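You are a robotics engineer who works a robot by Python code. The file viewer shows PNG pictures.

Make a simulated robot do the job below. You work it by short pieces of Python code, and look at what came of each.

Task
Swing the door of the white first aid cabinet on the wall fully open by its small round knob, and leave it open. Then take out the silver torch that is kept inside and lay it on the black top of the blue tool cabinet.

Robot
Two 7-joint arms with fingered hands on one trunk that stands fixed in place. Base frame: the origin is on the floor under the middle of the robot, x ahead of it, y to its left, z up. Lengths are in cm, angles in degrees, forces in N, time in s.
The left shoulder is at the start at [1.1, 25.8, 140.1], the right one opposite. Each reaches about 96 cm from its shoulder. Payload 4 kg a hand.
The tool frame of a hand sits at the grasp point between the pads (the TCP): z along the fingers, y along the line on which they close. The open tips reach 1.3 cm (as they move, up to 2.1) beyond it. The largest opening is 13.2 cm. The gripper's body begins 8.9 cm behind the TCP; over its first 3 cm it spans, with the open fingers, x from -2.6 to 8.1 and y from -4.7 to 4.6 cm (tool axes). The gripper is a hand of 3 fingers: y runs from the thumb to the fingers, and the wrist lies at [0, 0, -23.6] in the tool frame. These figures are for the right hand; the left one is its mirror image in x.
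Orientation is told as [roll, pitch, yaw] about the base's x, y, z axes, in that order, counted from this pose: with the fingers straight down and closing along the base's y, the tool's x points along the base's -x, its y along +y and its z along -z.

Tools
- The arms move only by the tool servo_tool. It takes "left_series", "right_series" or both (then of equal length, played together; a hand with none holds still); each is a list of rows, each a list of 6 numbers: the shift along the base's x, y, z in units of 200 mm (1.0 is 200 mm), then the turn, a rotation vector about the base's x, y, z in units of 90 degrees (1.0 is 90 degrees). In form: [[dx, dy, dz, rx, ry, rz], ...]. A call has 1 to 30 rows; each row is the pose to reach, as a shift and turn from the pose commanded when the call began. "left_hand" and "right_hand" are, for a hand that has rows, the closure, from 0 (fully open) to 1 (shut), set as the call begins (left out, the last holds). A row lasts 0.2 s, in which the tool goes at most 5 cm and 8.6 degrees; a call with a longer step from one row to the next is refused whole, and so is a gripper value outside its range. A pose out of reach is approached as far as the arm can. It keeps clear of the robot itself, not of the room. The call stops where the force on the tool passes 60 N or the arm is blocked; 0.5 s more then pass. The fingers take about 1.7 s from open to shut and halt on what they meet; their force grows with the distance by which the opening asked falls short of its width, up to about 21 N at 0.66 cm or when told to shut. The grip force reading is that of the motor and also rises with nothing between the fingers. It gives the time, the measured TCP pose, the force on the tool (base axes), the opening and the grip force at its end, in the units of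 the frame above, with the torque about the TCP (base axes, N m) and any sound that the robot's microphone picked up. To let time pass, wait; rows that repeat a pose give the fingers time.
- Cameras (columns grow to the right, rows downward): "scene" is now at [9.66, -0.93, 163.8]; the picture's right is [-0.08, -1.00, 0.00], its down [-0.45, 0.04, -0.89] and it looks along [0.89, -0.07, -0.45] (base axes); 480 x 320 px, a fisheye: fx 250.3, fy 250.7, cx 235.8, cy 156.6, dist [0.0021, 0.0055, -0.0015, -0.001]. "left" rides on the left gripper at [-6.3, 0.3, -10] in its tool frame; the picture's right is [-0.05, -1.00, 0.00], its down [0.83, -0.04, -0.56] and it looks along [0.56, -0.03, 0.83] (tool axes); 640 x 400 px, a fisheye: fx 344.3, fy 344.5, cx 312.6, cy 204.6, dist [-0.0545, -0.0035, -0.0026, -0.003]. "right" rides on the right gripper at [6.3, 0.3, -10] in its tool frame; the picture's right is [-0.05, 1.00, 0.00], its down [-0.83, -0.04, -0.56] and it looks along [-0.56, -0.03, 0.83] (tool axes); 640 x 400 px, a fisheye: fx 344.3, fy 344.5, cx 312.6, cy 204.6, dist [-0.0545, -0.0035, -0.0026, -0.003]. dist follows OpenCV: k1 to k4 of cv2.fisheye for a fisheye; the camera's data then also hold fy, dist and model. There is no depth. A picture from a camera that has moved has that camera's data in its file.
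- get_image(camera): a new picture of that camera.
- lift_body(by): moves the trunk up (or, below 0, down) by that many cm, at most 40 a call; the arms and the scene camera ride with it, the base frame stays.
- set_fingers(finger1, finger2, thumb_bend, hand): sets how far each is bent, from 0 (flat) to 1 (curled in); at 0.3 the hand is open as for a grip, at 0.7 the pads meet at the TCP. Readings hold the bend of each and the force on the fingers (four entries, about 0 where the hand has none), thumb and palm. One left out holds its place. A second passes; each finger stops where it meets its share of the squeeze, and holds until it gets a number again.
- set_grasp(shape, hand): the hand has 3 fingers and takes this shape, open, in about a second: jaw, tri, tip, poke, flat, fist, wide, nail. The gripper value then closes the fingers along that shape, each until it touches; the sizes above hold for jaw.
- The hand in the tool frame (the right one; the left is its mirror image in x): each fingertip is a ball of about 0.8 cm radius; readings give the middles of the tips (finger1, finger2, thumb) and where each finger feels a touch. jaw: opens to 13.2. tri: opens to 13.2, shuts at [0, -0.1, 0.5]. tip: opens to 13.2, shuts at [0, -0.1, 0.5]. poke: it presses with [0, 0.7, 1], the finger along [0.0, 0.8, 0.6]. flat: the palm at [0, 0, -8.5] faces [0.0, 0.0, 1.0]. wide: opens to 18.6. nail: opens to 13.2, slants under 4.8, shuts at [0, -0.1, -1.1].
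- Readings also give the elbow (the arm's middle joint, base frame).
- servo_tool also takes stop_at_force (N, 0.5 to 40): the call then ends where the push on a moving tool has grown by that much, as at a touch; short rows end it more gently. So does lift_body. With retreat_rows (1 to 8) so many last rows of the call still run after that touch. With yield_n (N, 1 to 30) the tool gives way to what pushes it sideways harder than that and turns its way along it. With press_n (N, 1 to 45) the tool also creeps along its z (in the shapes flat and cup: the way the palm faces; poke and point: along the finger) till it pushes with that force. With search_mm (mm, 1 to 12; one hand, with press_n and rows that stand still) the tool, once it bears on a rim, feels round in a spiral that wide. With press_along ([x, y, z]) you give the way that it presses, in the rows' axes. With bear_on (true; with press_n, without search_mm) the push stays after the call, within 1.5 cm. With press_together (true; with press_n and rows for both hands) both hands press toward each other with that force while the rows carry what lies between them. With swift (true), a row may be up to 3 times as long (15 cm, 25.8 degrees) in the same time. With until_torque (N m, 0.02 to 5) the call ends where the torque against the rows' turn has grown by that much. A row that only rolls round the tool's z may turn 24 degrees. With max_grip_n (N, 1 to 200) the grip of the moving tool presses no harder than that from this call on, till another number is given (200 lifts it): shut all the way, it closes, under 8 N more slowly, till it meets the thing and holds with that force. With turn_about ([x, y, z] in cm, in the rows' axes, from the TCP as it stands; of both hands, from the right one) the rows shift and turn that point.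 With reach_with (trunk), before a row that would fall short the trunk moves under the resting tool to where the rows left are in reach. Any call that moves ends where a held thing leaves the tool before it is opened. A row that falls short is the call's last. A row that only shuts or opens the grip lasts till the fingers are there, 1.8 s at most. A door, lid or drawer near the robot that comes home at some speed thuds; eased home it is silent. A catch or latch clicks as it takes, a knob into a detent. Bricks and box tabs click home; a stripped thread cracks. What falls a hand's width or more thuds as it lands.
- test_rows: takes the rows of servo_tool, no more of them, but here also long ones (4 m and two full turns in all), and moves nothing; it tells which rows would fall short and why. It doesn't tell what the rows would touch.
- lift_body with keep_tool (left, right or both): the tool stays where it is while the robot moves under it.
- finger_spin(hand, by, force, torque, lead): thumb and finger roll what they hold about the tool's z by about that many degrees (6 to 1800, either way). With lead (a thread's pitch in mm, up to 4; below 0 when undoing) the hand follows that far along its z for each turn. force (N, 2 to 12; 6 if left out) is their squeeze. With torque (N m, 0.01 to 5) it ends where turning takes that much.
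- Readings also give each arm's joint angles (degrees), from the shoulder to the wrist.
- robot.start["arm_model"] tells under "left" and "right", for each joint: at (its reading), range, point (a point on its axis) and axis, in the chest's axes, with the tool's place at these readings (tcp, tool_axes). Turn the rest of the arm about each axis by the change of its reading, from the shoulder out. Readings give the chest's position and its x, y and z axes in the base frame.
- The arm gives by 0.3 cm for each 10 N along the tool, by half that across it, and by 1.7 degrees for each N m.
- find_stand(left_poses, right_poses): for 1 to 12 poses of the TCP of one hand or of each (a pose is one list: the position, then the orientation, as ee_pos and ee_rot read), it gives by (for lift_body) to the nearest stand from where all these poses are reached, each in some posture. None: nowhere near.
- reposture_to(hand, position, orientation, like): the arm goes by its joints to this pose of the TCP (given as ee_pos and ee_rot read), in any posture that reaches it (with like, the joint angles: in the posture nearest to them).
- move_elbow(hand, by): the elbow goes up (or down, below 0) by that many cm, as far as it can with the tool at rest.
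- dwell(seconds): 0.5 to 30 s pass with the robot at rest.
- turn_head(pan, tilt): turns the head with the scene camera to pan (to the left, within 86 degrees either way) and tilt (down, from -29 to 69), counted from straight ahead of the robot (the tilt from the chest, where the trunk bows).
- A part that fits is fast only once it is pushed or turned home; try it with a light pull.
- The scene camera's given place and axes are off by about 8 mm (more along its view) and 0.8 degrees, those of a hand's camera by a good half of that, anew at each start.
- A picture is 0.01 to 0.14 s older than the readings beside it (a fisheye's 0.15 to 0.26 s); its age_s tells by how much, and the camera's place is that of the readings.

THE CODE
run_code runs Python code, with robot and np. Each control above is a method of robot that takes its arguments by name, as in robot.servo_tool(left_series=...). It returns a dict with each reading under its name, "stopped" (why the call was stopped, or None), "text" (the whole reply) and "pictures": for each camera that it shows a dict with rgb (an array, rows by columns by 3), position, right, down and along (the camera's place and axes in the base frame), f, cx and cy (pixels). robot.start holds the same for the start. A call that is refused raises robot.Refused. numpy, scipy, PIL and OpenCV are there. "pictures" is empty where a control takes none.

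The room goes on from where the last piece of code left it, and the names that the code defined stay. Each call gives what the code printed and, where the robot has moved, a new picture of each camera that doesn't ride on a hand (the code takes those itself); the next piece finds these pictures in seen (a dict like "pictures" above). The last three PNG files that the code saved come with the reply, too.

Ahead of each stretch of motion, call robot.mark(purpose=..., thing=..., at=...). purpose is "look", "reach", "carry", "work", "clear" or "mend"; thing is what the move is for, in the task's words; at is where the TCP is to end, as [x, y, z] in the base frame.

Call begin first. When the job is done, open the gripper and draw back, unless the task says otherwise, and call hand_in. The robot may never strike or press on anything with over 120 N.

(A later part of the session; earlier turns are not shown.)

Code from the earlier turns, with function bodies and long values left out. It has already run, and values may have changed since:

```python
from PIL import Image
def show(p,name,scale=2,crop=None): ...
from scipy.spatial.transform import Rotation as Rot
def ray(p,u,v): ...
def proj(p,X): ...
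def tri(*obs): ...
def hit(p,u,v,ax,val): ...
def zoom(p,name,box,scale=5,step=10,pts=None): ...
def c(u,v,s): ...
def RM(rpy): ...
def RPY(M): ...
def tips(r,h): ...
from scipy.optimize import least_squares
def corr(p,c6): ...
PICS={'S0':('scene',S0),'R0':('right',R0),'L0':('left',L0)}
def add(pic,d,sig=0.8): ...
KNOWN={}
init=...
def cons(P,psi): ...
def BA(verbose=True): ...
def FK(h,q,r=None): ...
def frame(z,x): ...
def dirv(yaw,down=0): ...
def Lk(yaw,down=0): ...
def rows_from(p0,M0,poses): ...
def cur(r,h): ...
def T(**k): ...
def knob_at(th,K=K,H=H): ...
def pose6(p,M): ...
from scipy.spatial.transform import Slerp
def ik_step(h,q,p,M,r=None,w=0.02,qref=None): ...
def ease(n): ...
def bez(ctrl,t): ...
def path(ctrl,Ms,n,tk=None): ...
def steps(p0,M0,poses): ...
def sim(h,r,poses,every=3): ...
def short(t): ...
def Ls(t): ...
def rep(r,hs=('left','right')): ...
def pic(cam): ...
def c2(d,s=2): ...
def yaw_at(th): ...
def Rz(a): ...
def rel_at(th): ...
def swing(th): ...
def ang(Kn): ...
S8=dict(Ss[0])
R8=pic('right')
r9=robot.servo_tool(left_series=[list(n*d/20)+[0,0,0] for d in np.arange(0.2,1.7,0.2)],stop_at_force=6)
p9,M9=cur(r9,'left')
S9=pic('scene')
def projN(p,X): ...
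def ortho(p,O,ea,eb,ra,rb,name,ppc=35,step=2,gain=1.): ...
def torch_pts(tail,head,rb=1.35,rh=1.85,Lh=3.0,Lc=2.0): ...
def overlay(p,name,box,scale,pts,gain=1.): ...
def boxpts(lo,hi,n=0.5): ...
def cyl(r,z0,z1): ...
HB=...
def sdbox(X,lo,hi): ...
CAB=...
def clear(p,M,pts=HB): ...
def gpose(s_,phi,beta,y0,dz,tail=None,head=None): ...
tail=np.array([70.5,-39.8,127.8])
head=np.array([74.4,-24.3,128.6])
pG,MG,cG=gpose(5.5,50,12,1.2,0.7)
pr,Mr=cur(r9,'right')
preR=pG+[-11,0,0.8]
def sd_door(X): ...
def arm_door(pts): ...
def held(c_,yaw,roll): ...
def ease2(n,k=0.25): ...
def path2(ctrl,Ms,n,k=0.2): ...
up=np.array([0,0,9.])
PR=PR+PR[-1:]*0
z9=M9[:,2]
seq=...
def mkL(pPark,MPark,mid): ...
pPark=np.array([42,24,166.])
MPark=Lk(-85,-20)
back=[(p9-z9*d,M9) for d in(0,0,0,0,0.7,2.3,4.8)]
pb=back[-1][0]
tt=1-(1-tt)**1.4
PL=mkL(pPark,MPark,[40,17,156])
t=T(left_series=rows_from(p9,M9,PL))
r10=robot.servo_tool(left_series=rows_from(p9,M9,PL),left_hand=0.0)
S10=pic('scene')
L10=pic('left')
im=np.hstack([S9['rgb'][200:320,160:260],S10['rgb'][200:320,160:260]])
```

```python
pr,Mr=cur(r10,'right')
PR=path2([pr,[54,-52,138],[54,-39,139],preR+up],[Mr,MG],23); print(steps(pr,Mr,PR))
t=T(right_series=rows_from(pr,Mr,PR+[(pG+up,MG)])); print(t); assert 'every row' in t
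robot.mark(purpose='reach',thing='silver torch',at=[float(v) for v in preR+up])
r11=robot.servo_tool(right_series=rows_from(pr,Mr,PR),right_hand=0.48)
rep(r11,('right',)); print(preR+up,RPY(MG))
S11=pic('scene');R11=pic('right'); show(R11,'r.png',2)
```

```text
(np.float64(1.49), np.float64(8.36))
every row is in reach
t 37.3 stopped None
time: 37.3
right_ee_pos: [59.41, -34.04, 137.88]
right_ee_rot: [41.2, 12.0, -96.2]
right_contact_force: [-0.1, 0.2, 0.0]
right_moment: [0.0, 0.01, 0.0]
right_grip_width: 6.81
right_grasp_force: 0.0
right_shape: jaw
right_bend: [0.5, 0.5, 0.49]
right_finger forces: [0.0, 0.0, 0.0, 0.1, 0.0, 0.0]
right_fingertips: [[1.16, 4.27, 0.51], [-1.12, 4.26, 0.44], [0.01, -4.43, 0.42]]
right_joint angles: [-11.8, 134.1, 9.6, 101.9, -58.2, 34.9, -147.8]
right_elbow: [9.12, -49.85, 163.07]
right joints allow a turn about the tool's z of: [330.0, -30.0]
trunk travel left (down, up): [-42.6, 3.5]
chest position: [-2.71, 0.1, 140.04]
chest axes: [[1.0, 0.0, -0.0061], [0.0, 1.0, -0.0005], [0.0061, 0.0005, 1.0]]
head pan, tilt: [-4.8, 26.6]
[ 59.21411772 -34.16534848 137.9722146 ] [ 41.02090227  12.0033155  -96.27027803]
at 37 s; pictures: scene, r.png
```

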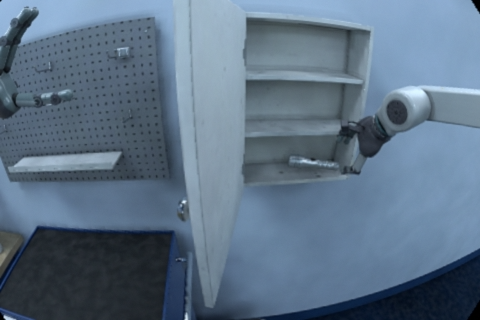

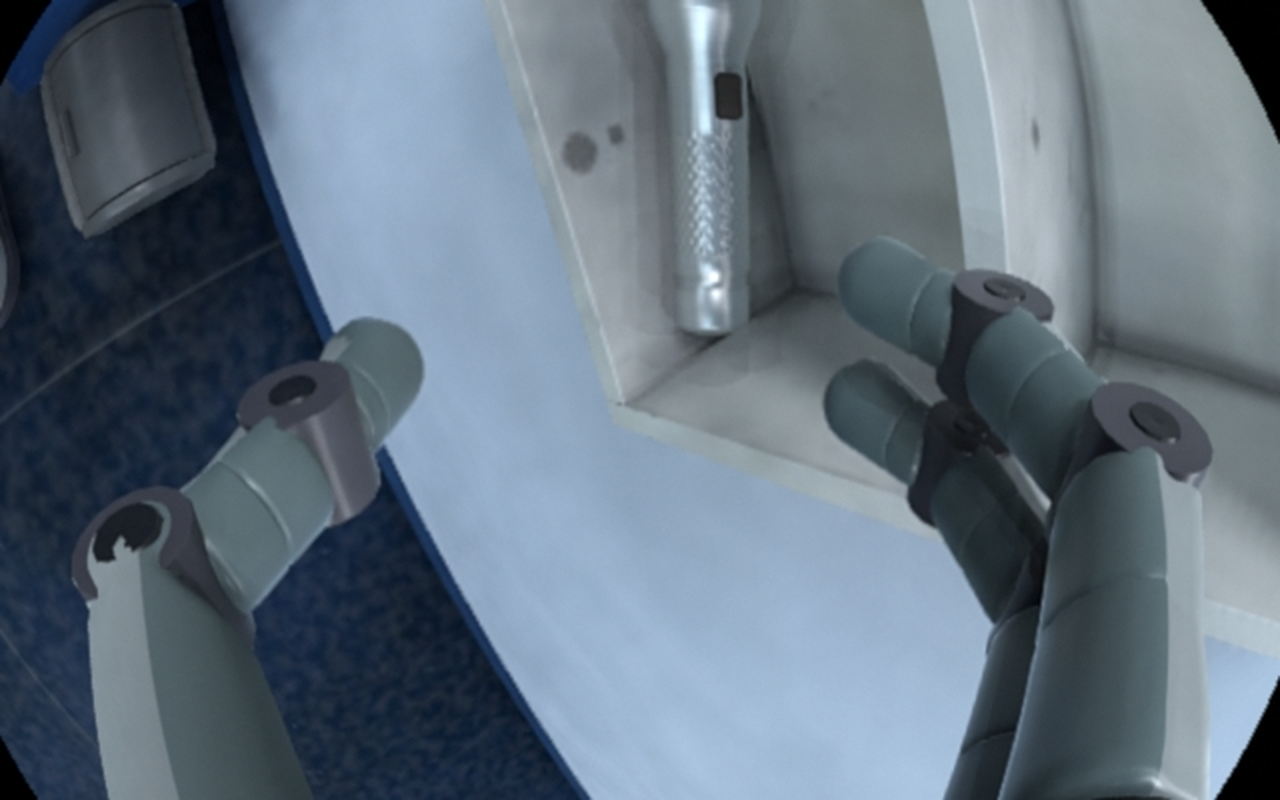

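```python
p11,M11=cur(r11,'right'); q11=np.array(r11['right_joint angles'])
chain=[(pG+up,MG),(seq[0][0]+up,seq[0][1])]+[(p+[0,0,28],M) for p,M in seq[2:]]
print(short(T(right_series=rows_from(p11,M11,chain))))
HF=np.vstack([HB,boxpts([-2.3,-6.5,-9],[2.3,6.5,1.3],1.0)])
for seed in([74,66,-45,100,-108,82,-141],[60,70,-35,110,-100,70,-140],[95,75,-75,120,-125,65,-130],[110,75,-95,120,-140,55,-130],[130,75,-120,120,-150,45,-140]):
  for tgt in(preR,preR+[-2,0,0]):
    q,ep,er=ik_step('right',seed,tgt,MG,r11,w=0.05)
    tr_=[FK('right',q11+(q-q11)*t,r11) for t in np.linspace(0,1,21)]
    dev=max(np.linalg.norm(x[0]-(p11+(tgt-p11)*t)) for x,t in zip(tr_,np.linspace(0,1,21)))
    print(q.round(0),'elb',tr_[-1][2][3].round(0),'dev',round(dev,1),'mid',tr_[10][0].round(0),'clear',min(min(clear(x[0],x[1],HF).values()) for x in tr_),round(ep,2))
```

```text
right hand would fall short: row 6, 7 (row 6: joint 1, 2 at its end (1 is at the shoulder); short by 9.9 cm and 16.0 degrees; another posture of the arm reaches the last pose)
[  65.   71.  -48.  105. -110.   70. -139.] elb [ 14. -57. 136.] dev 16.8 mid [ 53. -50. 133.] clear 2.37 0.01
[  64.   74.  -48.  108. -109.   69. -137.] elb [ 12. -58. 137.] dev 15.8 mid [ 52. -49. 133.] clear 2.37 0.02
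[  58.   69.  -40.  105. -112.   72. -140.] elb [ 14. -57. 135.] dev 16.0 mid [ 53. -49. 133.] clear 2.37 0.01
[  57.   72.  -40.  109. -111.   71. -138.] elb [ 13. -57. 135.] dev 14.8 mid [ 53. -48. 133.] clear 2.37 0.0
[  89.   74.  -77.  105. -105.   63. -136.] elb [ 13. -57. 141.] dev 19.6 mid [ 52. -52. 132.] clear 2.37 0.01
[  89.   77.  -77.  108. -105.   63. -135.] elb [ 12. -58. 141.] dev 18.8 mid [ 51. -51. 132.] clear 2.37 0.01
[ 104.   74.  -94.  104. -102.   59. -135.] elb [ 13. -58. 143.] dev 21.1 mid [ 52. -53. 131.] clear 2.37 0.02
[ 105.   77.  -95.  108. -103.   60. -134.] elb [ 11. -58. 143.] dev 20.5 mid [ 51. -52. 132.] clear 2.37 0.02
[ 123.   73. -116.  104.  -98.   54. -134.] elb [ 12. -57. 146.] dev 22.3 mid [ 52. -53. 130.] clear 2.37 0.02
[ 125.   76. -117.  108.  -99.   56. -133.] elb [ 11. -58. 145.] dev 21.9 mid [ 51. -52. 130.] clear 2.37 0.02
at 37 s; pictures: scene
```

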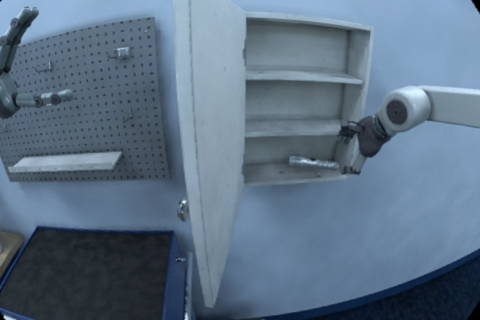

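```python
for seed in([50,68,-30,105,-115,76,-142],[40,66,-18,105,-118,80,-144],[30,62,-5,105,-122,85,-148],[20,58,8,105,-126,90,-152],[10,52,20,105,-130,95,-156]):
    tgt=preR+[-1,0,0]
    q,ep,er=ik_step('right',seed,tgt,MG,r11,w=0.05)
    tr_=[FK('right',q11+(q-q11)*t,r11) for t in np.linspace(0,1,21)]
    dev=max(np.linalg.norm(x[0]-(p11+(tgt-p11)*t)) for x,t in zip(tr_,np.linspace(0,1,21)))
    print(q.round(0),'elb',tr_[-1][2][3].round(0),'dev',round(dev,1),'mid',tr_[10][0].round(0),'clear',[round(min(clear(x[0],x[1],HF).values()),1) for x in tr_[::3]])
PICS['R11']=('right',R11); PICS['S8']=('scene',S8); PICS['R8']=('right',R8)
init.update({'ibr':[66.5,-41.9,126.3],'obr':[66.5,-43,125.1],'spot':[68,-31.9,126.3],'spot2':[71.4,-21,126.3],'button':[72.5,-31.3,129.8],'bbr':[77.5,-41.9,126.3],'spot3':[73,-31,141.3]})
add('R11',c2({'ibr':(623,404),'obr':(614,422),'spot':(580,153),'button':(728,96),'bbr':(795,288),'spot3':(1035,132)}),1.0)
add('S8',{'ibr':(347,175.5),'obr':(348.8,177.7),'spot':(317,175.3),'spot2':(280,171.7),'button':(311.7,158.3),'bbr':(333,159),'spot3':(322,125.6)},0.7)
add('R8',{'ibr':(422.3,217.3),'obr':(434.7,208.5),'spot':(406.7,269),'spot2':(391.5,296.5),'button':(375.3,248.3)},0.8)
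t11=tips(r11,'right')
for i in range(3): KNOWN[f't11r{i}']=t11[i]
add('R11',c2({'t11r0':(879,279),'t11r1':(862,401),'t11r2':(381,360)}),2)
C,psi,P=BA()
Rc11=corr(R11,C['right'])
overlay(Rc11,'a.png',(260,0,440,220),5,torch_pts(tail,head))
```

```text
[  50.   67.  -30.  107. -114.   75. -141.] elb [ 14. -56. 133.] dev 14.3 mid [ 53. -47. 133.] clear [2.4, 4.2, 6.7, 8.5, 7.8, 5.6, 4.3]
[  43.   62.  -20.  107. -118.   80. -143.] elb [ 15. -55. 130.] dev 13.4 mid [ 53. -46. 132.] clear [2.4, 4.3, 6.2, 7.7, 7.2, 5.5, 4.3]
[  38.   55.  -11.  108. -124.   86. -147.] elb [ 16. -53. 126.] dev 12.8 mid [ 54. -46. 132.] clear [2.4, 4.4, 6.0, 7.2, 6.8, 5.4, 4.2]
[  35.   48.   -4.  109. -129.   91. -151.] elb [ 17. -51. 123.] dev 12.5 mid [ 54. -45. 132.] clear [2.4, 4.5, 6.0, 7.1, 6.7, 5.3, 4.1]
[  34.   41.    1.  109. -134.   96. -155.] elb [ 18. -48. 121.] dev 12.4 mid [ 54. -45. 132.] clear [2.4, 4.6, 6.1, 7.0, 6.6, 5.2, 4.0]
cost 43.07682130055694 psi -0.1323553549367752 0.18036341539974984
scene [ 0.52 -0.31 -1.66 -0.33  0.49  0.44]
right [-0.16  0.4   0.81  0.04  0.48 -0.24]
left [ 0.03  0.15 -0.22 -0.05 -0.27  0.36]
knob [ 62.51 -38.38 143.46] [0.09 0.06 0.05]
lock [ 64.73 -39.48 158.29] [0.09 0.07 0.07]
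BR [ 64.83 -42.75 125.22] [0.1  0.06 0.09]
BL [ 64.93  -7.14 125.23] [0.09 0.12 0.1 ]
TL [ 64.94  -7.14 170.92] [0.14 0.12 0.12]
TR [ 64.85 -42.72 170.93] [0.1  0.07 0.12]
tcBR [79.87 16.26 96.92] [0.28 0.29 0.37]
tcBL [80.01 84.24 96.91] [0.34 0.64 0.38]
tcFR [34.04 16.25 96.92] [0.23 0.23 0.38]
tcFL [34.12 84.4  96.93] [0.3  0.62 0.38]
Ft [ 64.88 -13.62 159.62] [0.11 0.1  0.1 ]
Fb [ 64.94 -13.57 157.  ] [0.11 0.1  0.09]
Db [ 64.87 -30.23 156.98] [0.12 0.1  0.1 ]
peg [72.07 15.61 88.2 ] [0.64 0.44 1.05]
ibr [ 66.7  -41.73 126.18] [0.09 0.07 0.09]
obr [ 66.75 -42.87 125.02] [0.09 0.07 0.09]
spot [ 67.92 -32.03 126.3 ] [0.1  0.07 0.11]
spot2 [ 71.49 -20.95 126.27] [0.19 0.2  0.14]
button [ 72.45 -31.34 129.67] [0.13 0.07 0.1 ]
bbr [ 77.59 -41.4  126.58] [1.06 0.54 0.83]
spot3 [ 71.36 -32.64 141.03] [0.78 0.16 0.24]
('R0', 'tr1', 506, 198, 2.5) [-1.6 -1.2]
('R1', 'Ft', 191.75, 357.75, 1.0) [ 0.6 -1.6]
('R1', 't1l0', 221.25, 368.75, 2) [-2.8  3. ]
('S8', 'bbr', 333, 159, 0.7) [-1.7 -0.8]
('R11', 't11r0', 439.25, 139.25, 2) [1.5 0.9]
('R11', 't11r1', 430.75, 200.25, 2) [ 1.7 -0.1]
at 37 s; pictures: a.png
```

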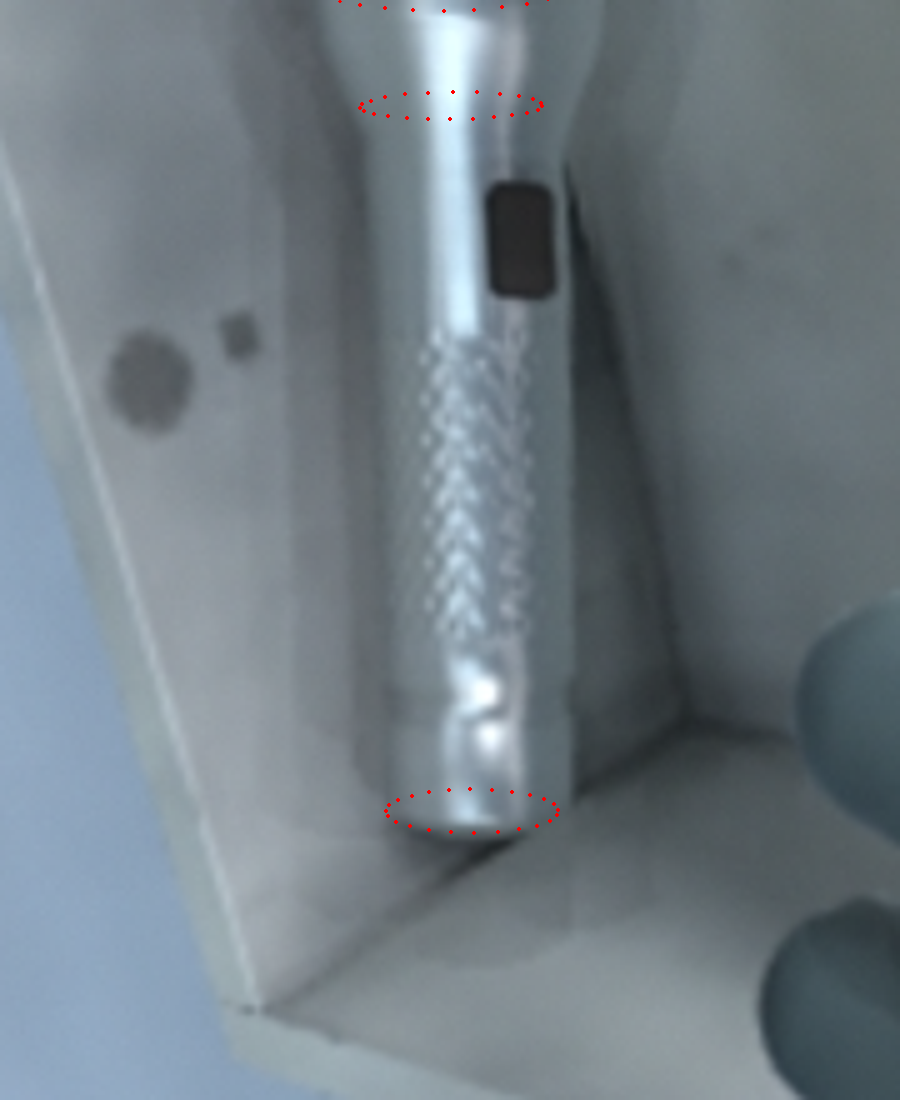

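```python
tgt=preR+[-1,0,0]
robot.mark(purpose='reach',thing='silver torch',at=[float(v) for v in tgt])
r12=robot.reposture_to(hand='right',position=[float(v) for v in tgt],orientation=[float(v) for v in RPY(MG)],like=[43,62,-20,107,-118,80,-143])
rep(r12,('right',))
S12=pic('scene');R12=pic('right'); show(R12,'r.png',2)
```

```text
t 41.1 stopped None
time: 41.1
right_ee_pos: [58.25, -34.17, 128.97]
right_ee_rot: [40.9, 11.9, -96.4]
right_contact_force: [0.2, -0.4, 0.5]
right_moment: [-0.03, 0.01, -0.02]
right_grip_width: 6.81
right_grasp_force: 0.1
right_shape: jaw
right_bend: [0.5, 0.5, 0.49]
right_finger forces: [0.1, 0.0, 0.0, 0.0, 0.0, 0.1]
right_fingertips: [[1.16, 4.27, 0.51], [-1.12, 4.26, 0.44], [0.01, -4.43, 0.42]]
right_joint angles: [44.3, 63.7, -22.2, 108.1, -117.2, 79.0, -141.7]
right_elbow: [14.32, -55.58, 130.98]
trunk travel left (down, up): [-42.6, 3.5]
chest position: [-2.49, 0.05, 140.3]
chest axes: [[1.0, 0.0, -0.0058], [0.0, 1.0, -0.0003], [0.0058, 0.0003, 1.0]]
head pan, tilt: [-4.8, 26.6]
at 41 s; pictures: scene, r.png
```

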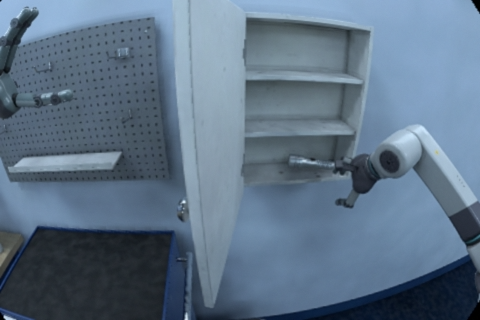

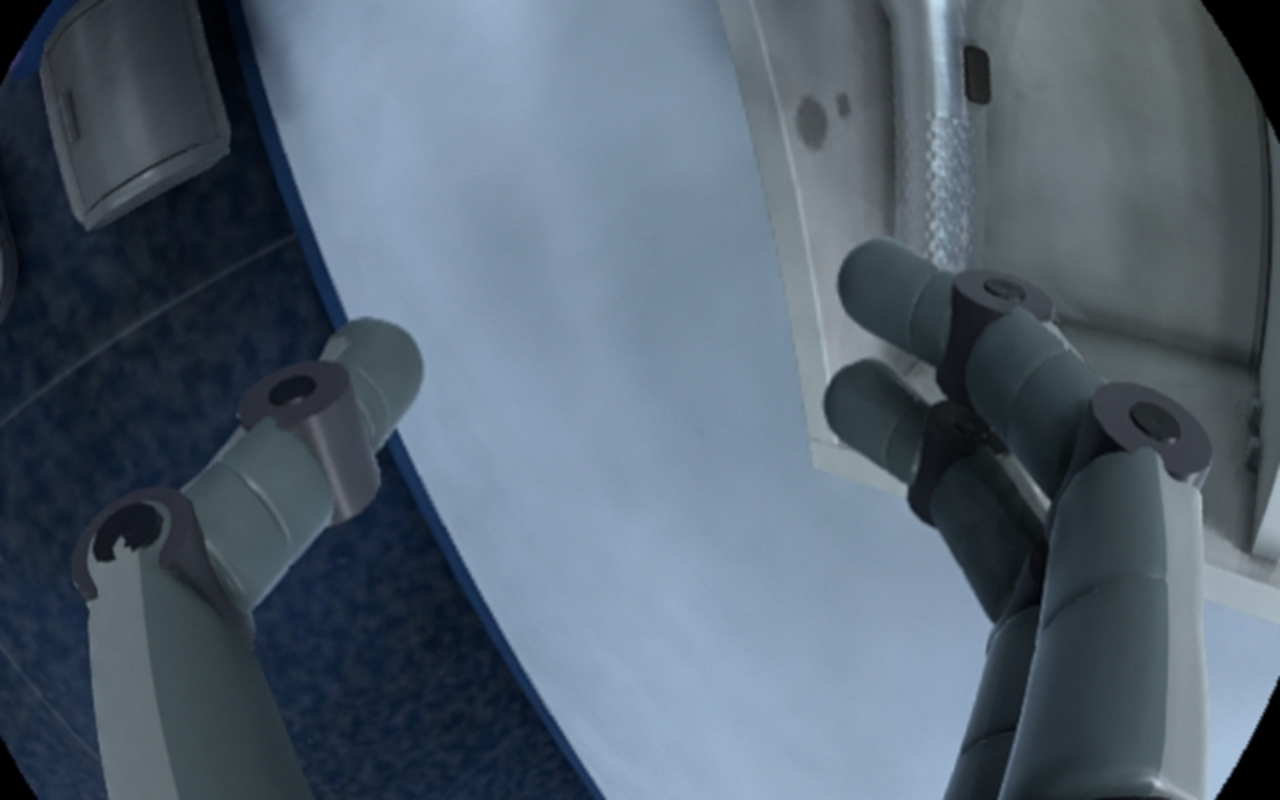

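```python
def avg(cam,n=5):
    ps=[pic(cam) for _ in range(n)]; p=dict(ps[-1]); p['rgb']=np.mean([x['rgb'] for x in ps],0).astype('u1'); return p
R12=avg('right')
def enh(p,lo,hi):
    q=dict(p); q['rgb']=np.clip((p['rgb'].astype(float)-lo)/(hi-lo)*255,0,255).astype('u1'); return q
zoom(enh(R12,50,190),'a.png',(380,0,530,150),8)
zoom(enh(R12,50,190),'b.png',(540,50,640,330),4)
zoom(enh(R11,70,200),'c.png',(300,0,520,180),6)
```

```text
at 41 s; pictures: a.png, b.png, c.png
```

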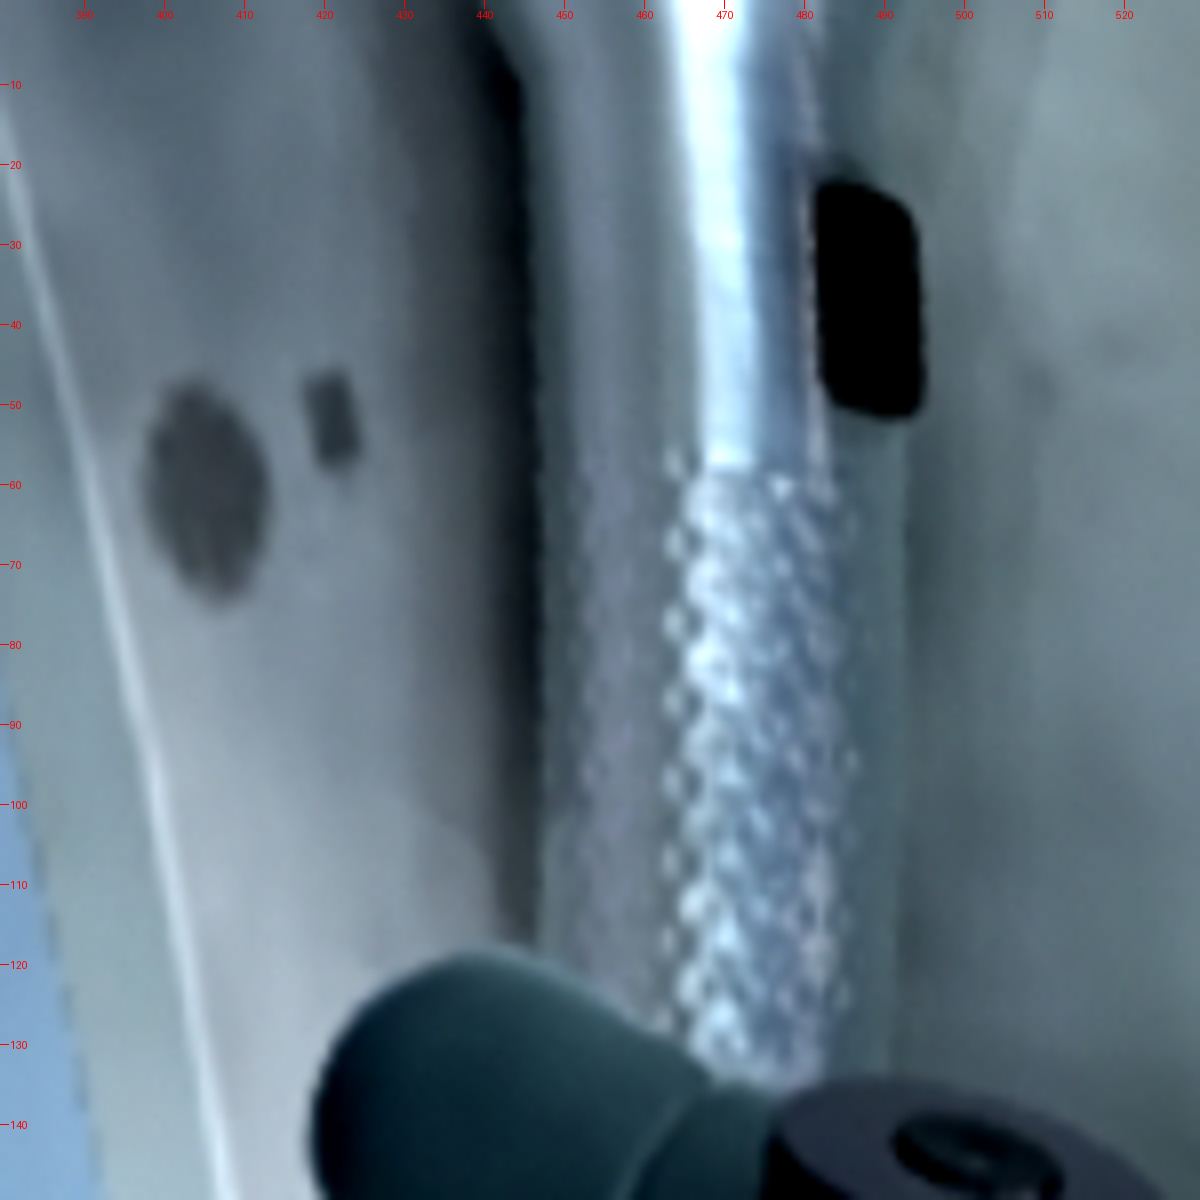

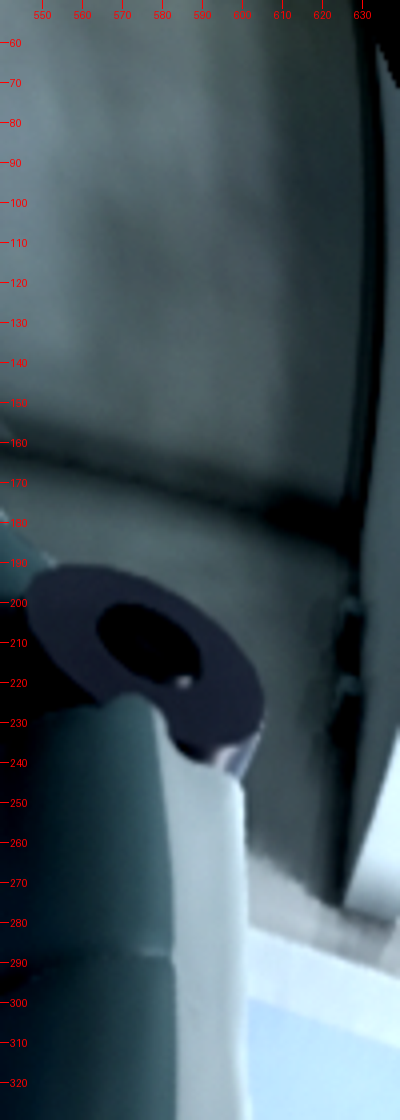

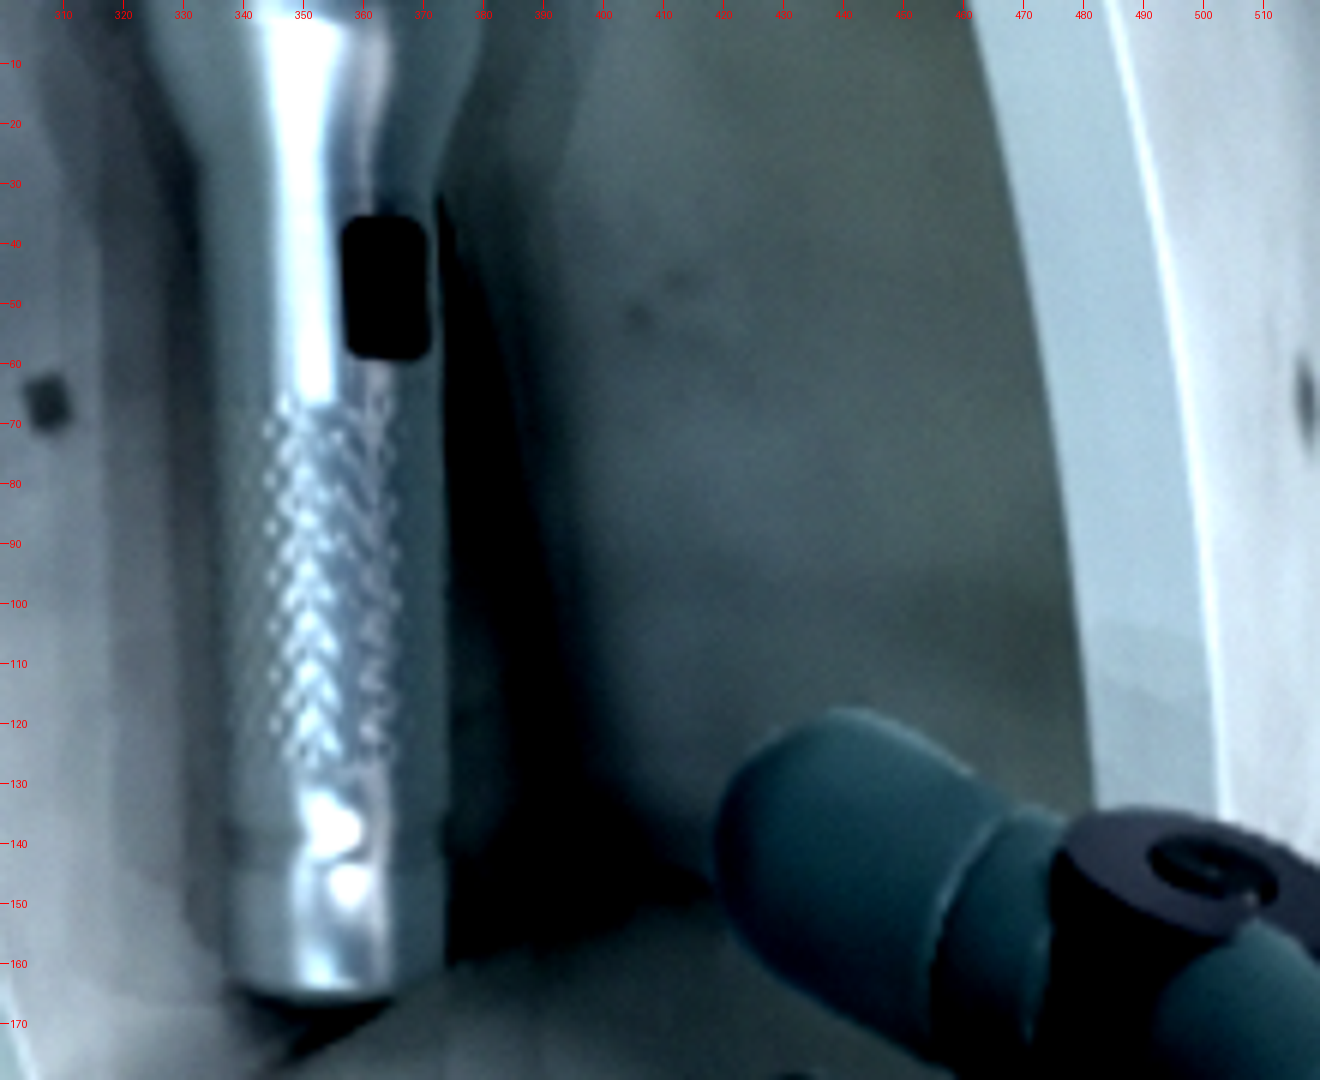

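```python
PICS['R12']=('right',R12)
init['spot4']=[69,-31.9,126.3]
add('R12',{'spot':(405.5,61),'spot4':(421,52),'button':(488.3,37.5),'ibr':(418.5,221.5),'obr':(406.5,233)},1.0)
add('R11',{'spot4':(307.5,66.5)},0.8)
C,psi,P=BA(False); print(C, {k:P[k].round(2) for k in('spot','spot2','spot4','button','ibr','obr')})
Rc11=corr(R11,C['right']);Rc12=corr(R12,C['right']);Rc8=corr(R8,C['right']);Sc=corr(S8,C['scene'])
sil=[(Rc11,333,30,-1),(Rc11,334.5,55,-1),(Rc11,335.8,85,-1),(Rc11,337.3,125,-1),(Rc11,372,33,1),(Rc11,373.3,70,1),(Rc11,374,100,1),(Rc11,374,125,1),
(Rc12,445.5,20,-1),(Rc12,447,60,-1),(Rc12,447.3,85,-1),(Rc12,446.7,113,-1),(Rc12,492.5,58,1),(Rc12,492.7,85,1),(Rc12,491.7,115,1),(Rc12,490.7,130,1),(Rc8,382.5,221,1),(Rc8,377,239,1)]
def fs(x):
    A=np.array([x[0],-39.8,x[1]]);B=np.array([x[2],-24.3,x[3]]);a=(B-A)/np.linalg.norm(B-A);r=[]
    for p,u,v,sg in sil:
        o,d=ray(p,u,v);n=np.cross(a,d);n/=np.linalg.norm(n); r.append(abs((A-o)@n)-x[4])
    return r
o=least_squares(fs,[70.5,127.8,74.4,128.6,1.45]); print(o.x.round(2),o.fun.round(2))
# shelf edge
ed=[(Rc11,462,2),(Rc11,471,50),(Rc11,479,100),(Rc11,482,130),(Rc12,626,274),(Rc12,638,238),(Sc,300,134.8),(Sc,350,133.6),(Rc8,292,228),(Rc8,308,355)]
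def fe(x):
    r=[]
    for p,u,v in ed:
        o_,d=ray(p,u,v);n=np.cross([0,1,0],d);n/=np.linalg.norm(n); r.append((np.array([x[0],0,x[1]])-o_)@n)
    return r
e=least_squares(fe,[67.2,140]); print('shelf edge',e.x.round(2),e.fun.round(2))
print('floor front edge',hit(Rc12,392,75,2,126.28),hit(Rc12,407,145,2,126.28), hit(Rc11,*c(560,200,2),2,126.28))
```

```text
{'scene': array([ 0.50631763, -0.33385284, -1.64119248, -0.36531105,  0.53909366,
        0.40141407]), 'right': array([-0.17834148,  0.37047326,  0.86019169, -0.04306792,  0.48809297,
       -0.33420726]), 'left': array([ 0.01989852,  0.14653884, -0.21158107, -0.07321548, -0.24202223,
        0.36670873])} {'spot': array([ 67.84, -32.16, 126.36]), 'spot2': array([ 71.45, -20.99, 126.28]), 'spot4': array([ 69.64, -31.93, 126.34]), 'button': array([ 72.32, -31.47, 129.73]), 'ibr': array([ 66.66, -41.76, 126.24]), 'obr': array([ 66.66, -42.95, 125.12])}
[ 70.81 127.7   74.56 128.61   1.44] [ 0.01 -0.02 -0.03 -0.04 -0.01 -0.02 -0.02 -0.04 -0.    0.02  0.02  0.04
  0.05  0.05  0.03  0.02 -0.02 -0.05]
shelf edge [ 67.44 140.03] [ 0.04 -0.01  0.01  0.02 -0.03 -0.02 -0.05 -0.01  0.01  0.04]
floor front edge [ 66.5  -32.71 126.28] [ 66.61 -36.69 126.28] [ 66.56 -33.4  126.28]
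at 41 s; pictures: none, as the robot has not moved
```

```python
tail=np.array([70.81,-39.8,127.72]);head=np.array([74.56,-24.3,128.6]); FLOOR=126.3
CAB['shelf']=([67.4,-42,140.03],[80,-8,141.4]); CAB['floor']=([66.55,-43,125.2],[80,-7,FLOOR]); CAB['side']=([66.55,-43,125.2],[80,-41.75,171])
robot.mark(purpose='reach',thing='silver torch',at=[70.3,-34.3,128.2])
r13=robot.set_fingers(hand='right',finger1=0.45,finger2=0.45,thumb_bend=0.7)
rep(r13,('right',))
ft=np.array(r13['right_fingertips'])
aT=(head-tail)/np.linalg.norm(head-tail); fT=np.cross(aT,[0,0,1]);fT/=np.linalg.norm(fT)
def gpose2(s_,phi,beta,gap,hth=1.0):
    _,M,c_=gpose(s_,phi,beta,0,0)
    dz=c_[2]-(FLOOR+hth); th=c_-fT*(np.sqrt(2.26**2-dz**2)+gap)-[0,0,dz]
    return th-M@ft[2],M,c_
for beta in(8,12):
  for phi in(48,50,52,54):
    p,M,c_=gpose2(5.3,phi,beta,0.25); print(beta,phi,p.round(2),clear(p,M),'torch in tool',(M.T@(c_-p)).round(2),'f',(p+ft[:2]@M.T).round(1).tolist())
R13=pic('right'); show(R13,'r.png',2)
S13=avg('scene'); zoom(S13,'s.png',(300,130,420,220),9)
```

```text
t 42.2 stopped None
time: 42.2
right_ee_pos: [58.24, -34.19, 128.98]
right_ee_rot: [40.9, 11.9, -96.4]
right_contact_force: [-0.2, 0.2, -0.1]
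right_mean force: [-0.16, 0.0, 0.07]
right_moment: [-0.03, -0.01, 0.0]
right_grip_width: 4.45
right_grasp_force: 0.1
right_shape: fingers
right_bend: [0.45, 0.45, 0.7]
right_finger forces: [0.1, 0.1, 0.0, 0.0, 0.1, 0.0]
right_fingertips: [[1.21, 4.93, 0.55], [-1.21, 4.9, 0.58], [0.05, -0.99, 0.5]]
right_joint angles: [44.3, 63.7, -22.2, 108.1, -117.2, 79.0, -141.7]
right_elbow: [14.32, -55.58, 130.98]
trunk travel left (down, up): [-42.6, 3.5]
chest position: [-2.5, 0.04, 140.3]
chest axes: [[1.0, 0.0, -0.0057], [0.0, 1.0, -0.0002], [0.0057, 0.0002, 1.0]]
head pan, tilt: [-4.8, 26.6]
8 48 [ 70.08 -34.36 128.32] {'shelf': 1.03, 'shelf2': 11.43, 'side': 3.61, 'floor': 7.91, 'back': 9.86} torch in tool [-0.06  1.27  1.57] f [[74.1, -34.2, 131.4], [73.8, -36.6, 131.0]]
8 50 [ 70.12 -34.37 128.3 ] {'shelf': 0.66, 'shelf2': 10.69, 'side': 3.5, 'floor': 7.99, 'back': 9.49} torch in tool [-0.05  1.3   1.49] f [[74.3, -34.2, 131.2], [73.9, -36.6, 130.8]]
8 52 [ 70.15 -34.37 128.29] {'shelf': 0.32, 'shelf2': 9.92, 'side': 3.38, 'floor': 8.08, 'back': 9.12} torch in tool [-0.04  1.33  1.41] f [[74.4, -34.3, 131.1], [74.1, -36.6, 130.7]]
8 54 [ 70.19 -34.38 128.27] {'shelf': -0.06, 'shelf2': 9.14, 'side': 3.25, 'floor': 8.16, 'back': 8.74} torch in tool [-0.03  1.37  1.33] f [[74.5, -34.3, 130.9], [74.2, -36.6, 130.5]]
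12 48 [ 70.08 -34.39 128.31] {'shelf': 1.21, 'shelf2': 11.76, 'side': 2.92, 'floor': 7.68, 'back': 10.07} torch in tool [-0.13  1.27  1.56] f [[74.1, -34.2, 131.5], [73.9, -36.6, 130.9]]
12 50 [ 70.12 -34.4  128.29] {'shelf': 0.81, 'shelf2': 11.02, 'side': 2.77, 'floor': 7.76, 'back': 9.69} torch in tool [-0.12  1.3   1.48] f [[74.2, -34.2, 131.3], [74.0, -36.6, 130.8]]
12 52 [ 70.15 -34.41 128.28] {'shelf': 0.47, 'shelf2': 10.27, 'side': 2.62, 'floor': 7.84, 'back': 9.32} torch in tool [-0.1   1.33  1.4 ] f [[74.4, -34.3, 131.2], [74.1, -36.6, 130.6]]
12 54 [ 70.18 -34.42 128.26] {'shelf': 0.11, 'shelf2': 9.5, 'side': 2.44, 'floor': 7.92, 'back': 8.94} torch in tool [-0.08  1.37  1.32] f [[74.5, -34.3, 131.0], [74.2, -36.6, 130.4]]
at 42 s; pictures: scene, r.png, s.png
```

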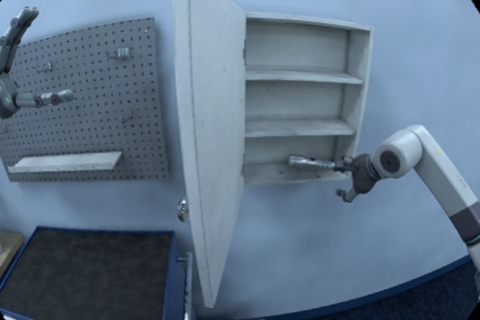

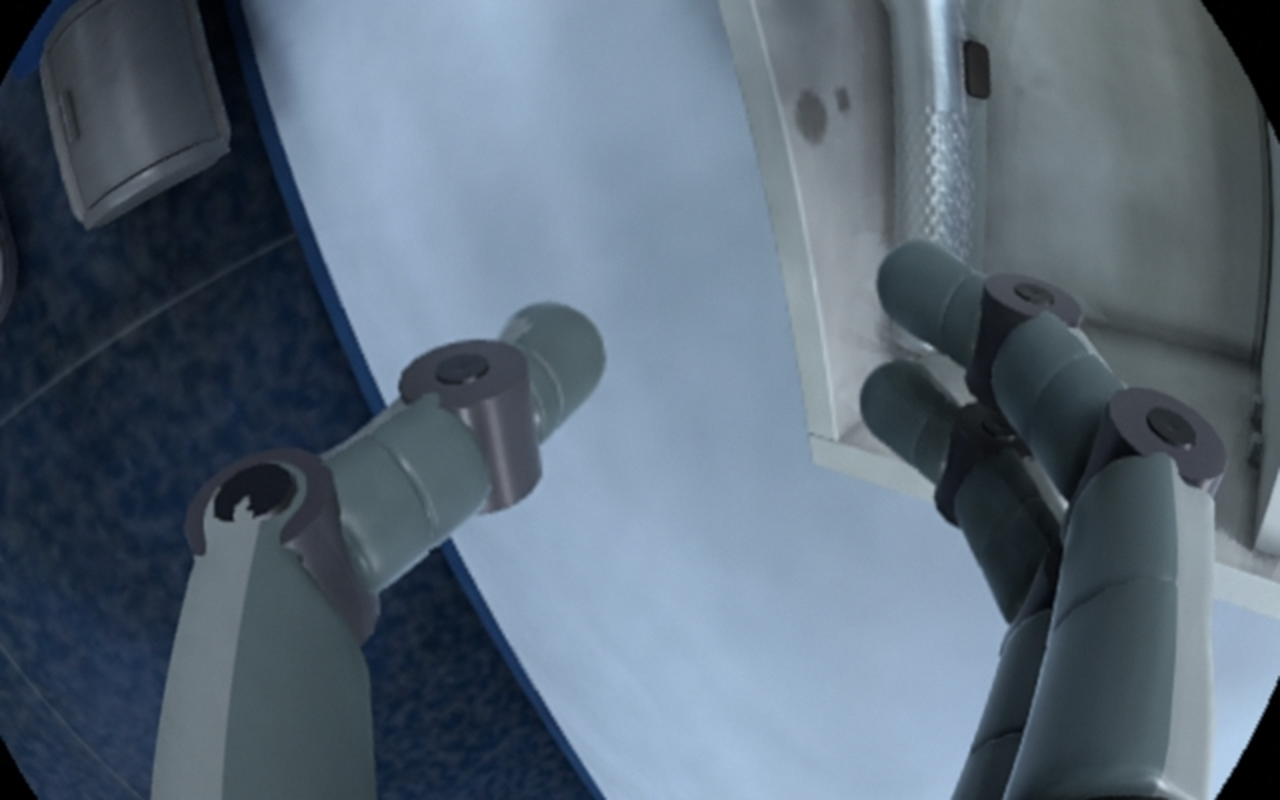

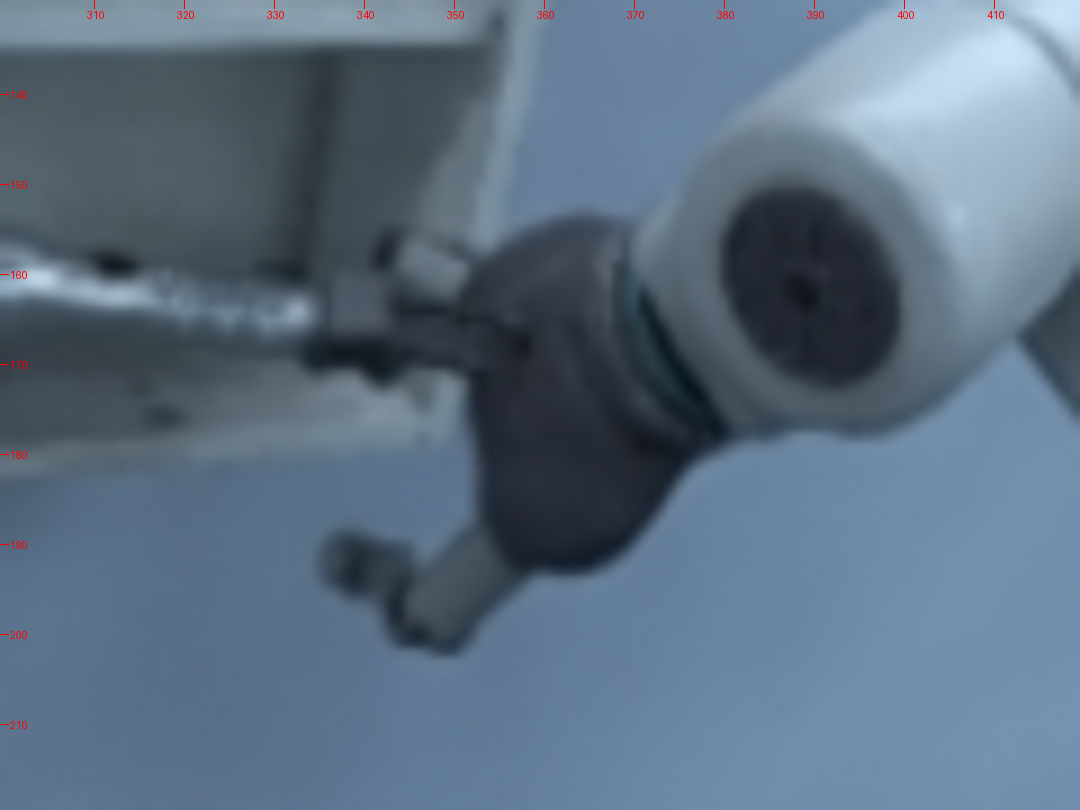

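```python
p13,M13=cur(r13,'right'); Rc13=corr(R13,C['right'])
def in_tool(p,pose,u,v,x):
    o,d=ray(p,u,v); o=pose[1].T@(o-pose[0]); d=pose[1].T@d; return (o+d*(x-o[0])/d[0]).round(2)
j2=in_tool(Rc13,(p13,M13),*c(462,369,2),1.0); kn=in_tool(Rc13,(p13,M13),*c(254,491,2),1.15); print(j2,kn,in_tool(Rc13,(p13,M13),*c(561,345,2),0.05))
fk=in_tool(Rc13,(p13,M13),*c(1171,427,2),2.2); print(fk)
pG,MG,cG=gpose2(5.3,51,10,0.25); print(pG,RPY(MG),clear(pG,MG))
for nm,P_,r_ in(('j2',j2,0.9),('kn',kn,1.05)):
    print(nm,[ (pG+MG@[x,P_[1],P_[2]]).round(2) for x in(-1,1)],'over floor',min((pG+MG@[x,P_[1],P_[2]])[2] for x in(-1,1))-r_-FLOOR)
near=pG-fT*1.6+[0,0,0.6]
sl=Slerp([0,1],Rot.from_matrix([M13,MG]))
AP=[(bez([p13,p13+[5,0.5,0.2],near-fT*3+[0,0,.2],near],t),sl(min(1,t*1.3)).as_matrix()) for t in ease(10)]
print([clear(*x)['shelf'] for x in AP],[round((x[0]+x[1]@ft[2])[2]-FLOOR,2) for x in AP])
print(T(right_series=rows_from(p13,M13,AP+[(pG,MG)])))
```

```text
[ 1.   -2.25 -1.59] [ 1.15 -4.19 -4.26] [ 0.05 -1.17  0.72]
[ 2.2   5.5  -5.22]
[ 70.13368869 -34.38815916 128.28993497] [ 39.78421464  10.8947966  -97.21107933] {'shelf': 0.56, 'shelf2': 10.48, 'side': 3.07, 'floor': 7.92, 'back': 9.41}
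j2 [array([ 67.29, -34.98, 127.89]), array([ 67.54, -33.03, 128.26])] over floor 0.6869371536478184
kn [array([ 64.1 , -34.73, 128.68]), array([ 64.34, -32.78, 129.06])] over floor 1.3327163271769678
[10.67, 9.5, 8.14, 6.74, 5.4, 4.17, 3.1, 2.26, 1.66, 1.34] [np.float64(1.72), np.float64(1.75), np.float64(1.78), np.float64(1.8), np.float64(1.79), np.float64(1.77), np.float64(1.72), np.float64(1.68), np.float64(1.63), np.float64(1.6)]
every row is in reach
at 42 s; pictures: scene
```

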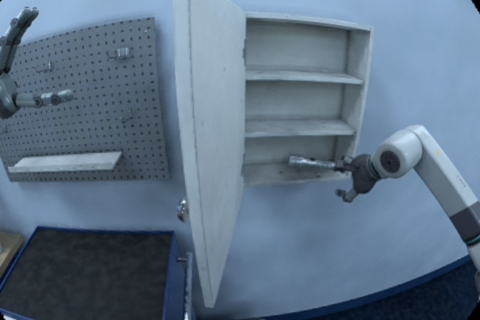

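```python
robot.mark(purpose='reach',thing='silver torch',at=[float(v) for v in near])
r14=robot.servo_tool(right_series=rows_from(p13,M13,AP))
rep(r14,('right',)); print(near,RPY(MG))
R14=avg('right',3); R14=pic('right'); Rc14=corr(R14,C['right'])
def barrel(ss=(0,2.5,5.3,8),r_=1.44):
    u=fT;v=np.cross(fT,aT)
    return np.array([tail+aT*s_+r_*(np.cos(t)*u+np.sin(t)*v) for s_ in ss for t in np.linspace(0,6.283,30)])
overlay(Rc14,'r.png',(180,0,580,300),3,np.vstack([barrel(),[P['spot'],P['spot4'],P['ibr'],P['button']],tips(r14,'right')]))
S14=pic('scene'); zoom(S14,'s.png',(280,100,400,200),9)
```

```text
t 44.6 stopped None
time: 44.6
right_ee_pos: [68.63, -33.94, 128.87]
right_ee_rot: [39.7, 10.9, -97.0]
right_contact_force: [0.6, -0.7, -0.1]
right_moment: [0.0, 0.0, 0.03]
right_grip_width: 4.41
right_grasp_force: 0.0
right_shape: fingers
right_bend: [0.45, 0.45, 0.7]
right_finger forces: [0.0, 0.1, 0.1, 0.0, 0.1, 0.1]
right_fingertips: [[1.21, 4.93, 0.55], [-1.21, 4.9, 0.58], [-0.03, -0.92, 0.42]]
right_joint angles: [58.4, 48.3, -30.1, 86.4, -125.7, 80.7, -151.3]
right_elbow: [22.59, -49.82, 129.78]
right joints allow a turn about the tool's z of: [350.0, -20.0]
trunk travel left (down, up): [-42.6, 3.5]
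chest position: [-2.51, -0.0, 140.02]
chest axes: [[1.0, 0.0, -0.0068], [0.0, 1.0, -0.0004], [0.0068, 0.0004, 1.0]]
head pan, tilt: [-4.8, 26.6]
[ 68.57855465 -34.01191705 128.88993497] [ 39.78421464  10.8947966  -97.21107933]
at 45 s; pictures: scene, r.png, s.png
```

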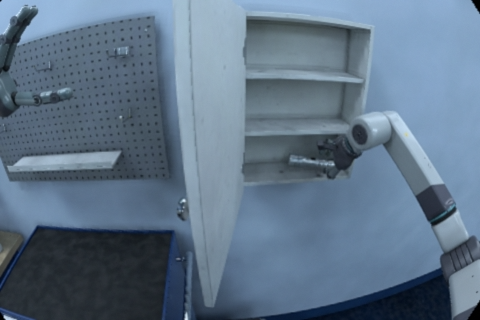

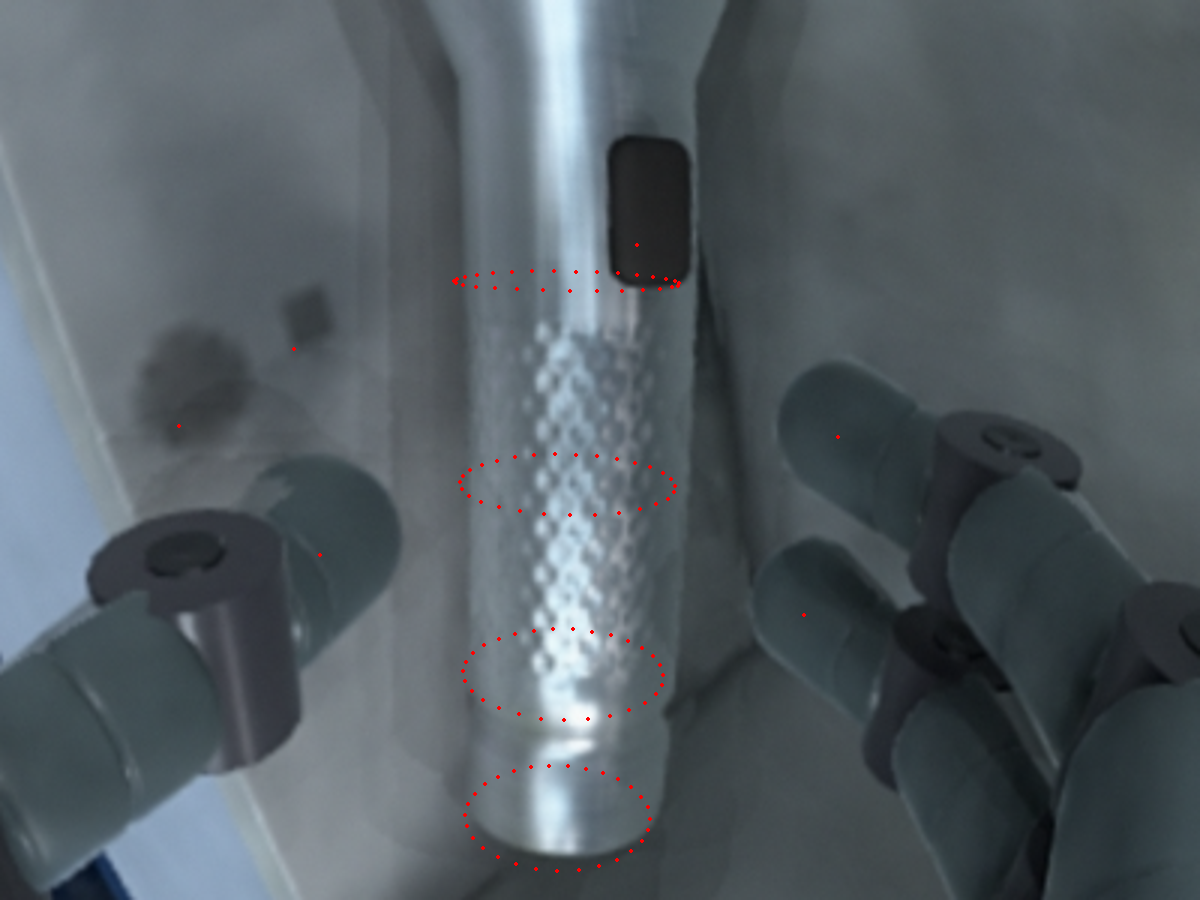

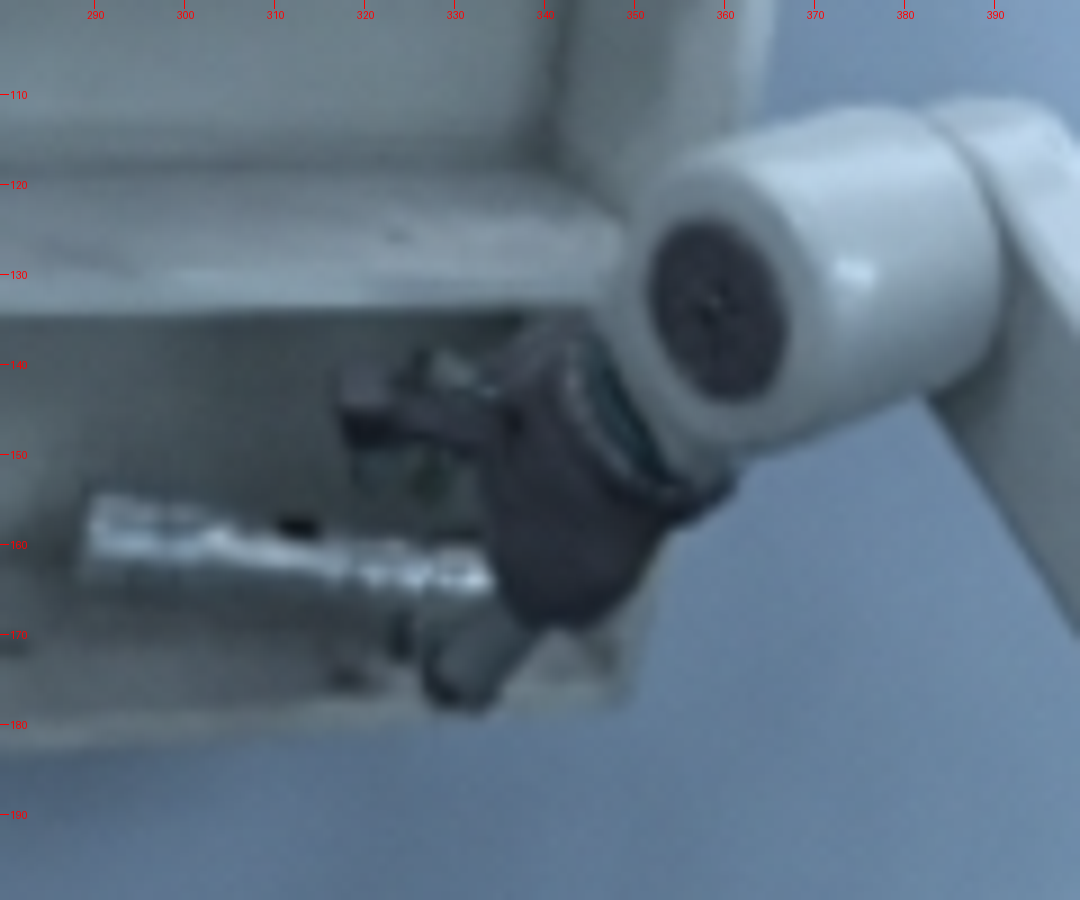

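```python
import time; time.sleep(0.6)
R14=pic('right'); Rc14=corr(R14,C['right']); print(R14['position'],R14['age_s'])
overlay(Rc14,'r.png',(180,0,580,300),3,np.vstack([barrel(),[P['spot'],P['spot4'],P['ibr'],P['button']],tips(r14,'right')]))
zoom(enh(R14,50,190),'a.png',(200,0,640,400),3,20)
```

```text
[ 63.24 -28.41 137.77] 0.195
at 45 s; pictures: r.png, a.png
```

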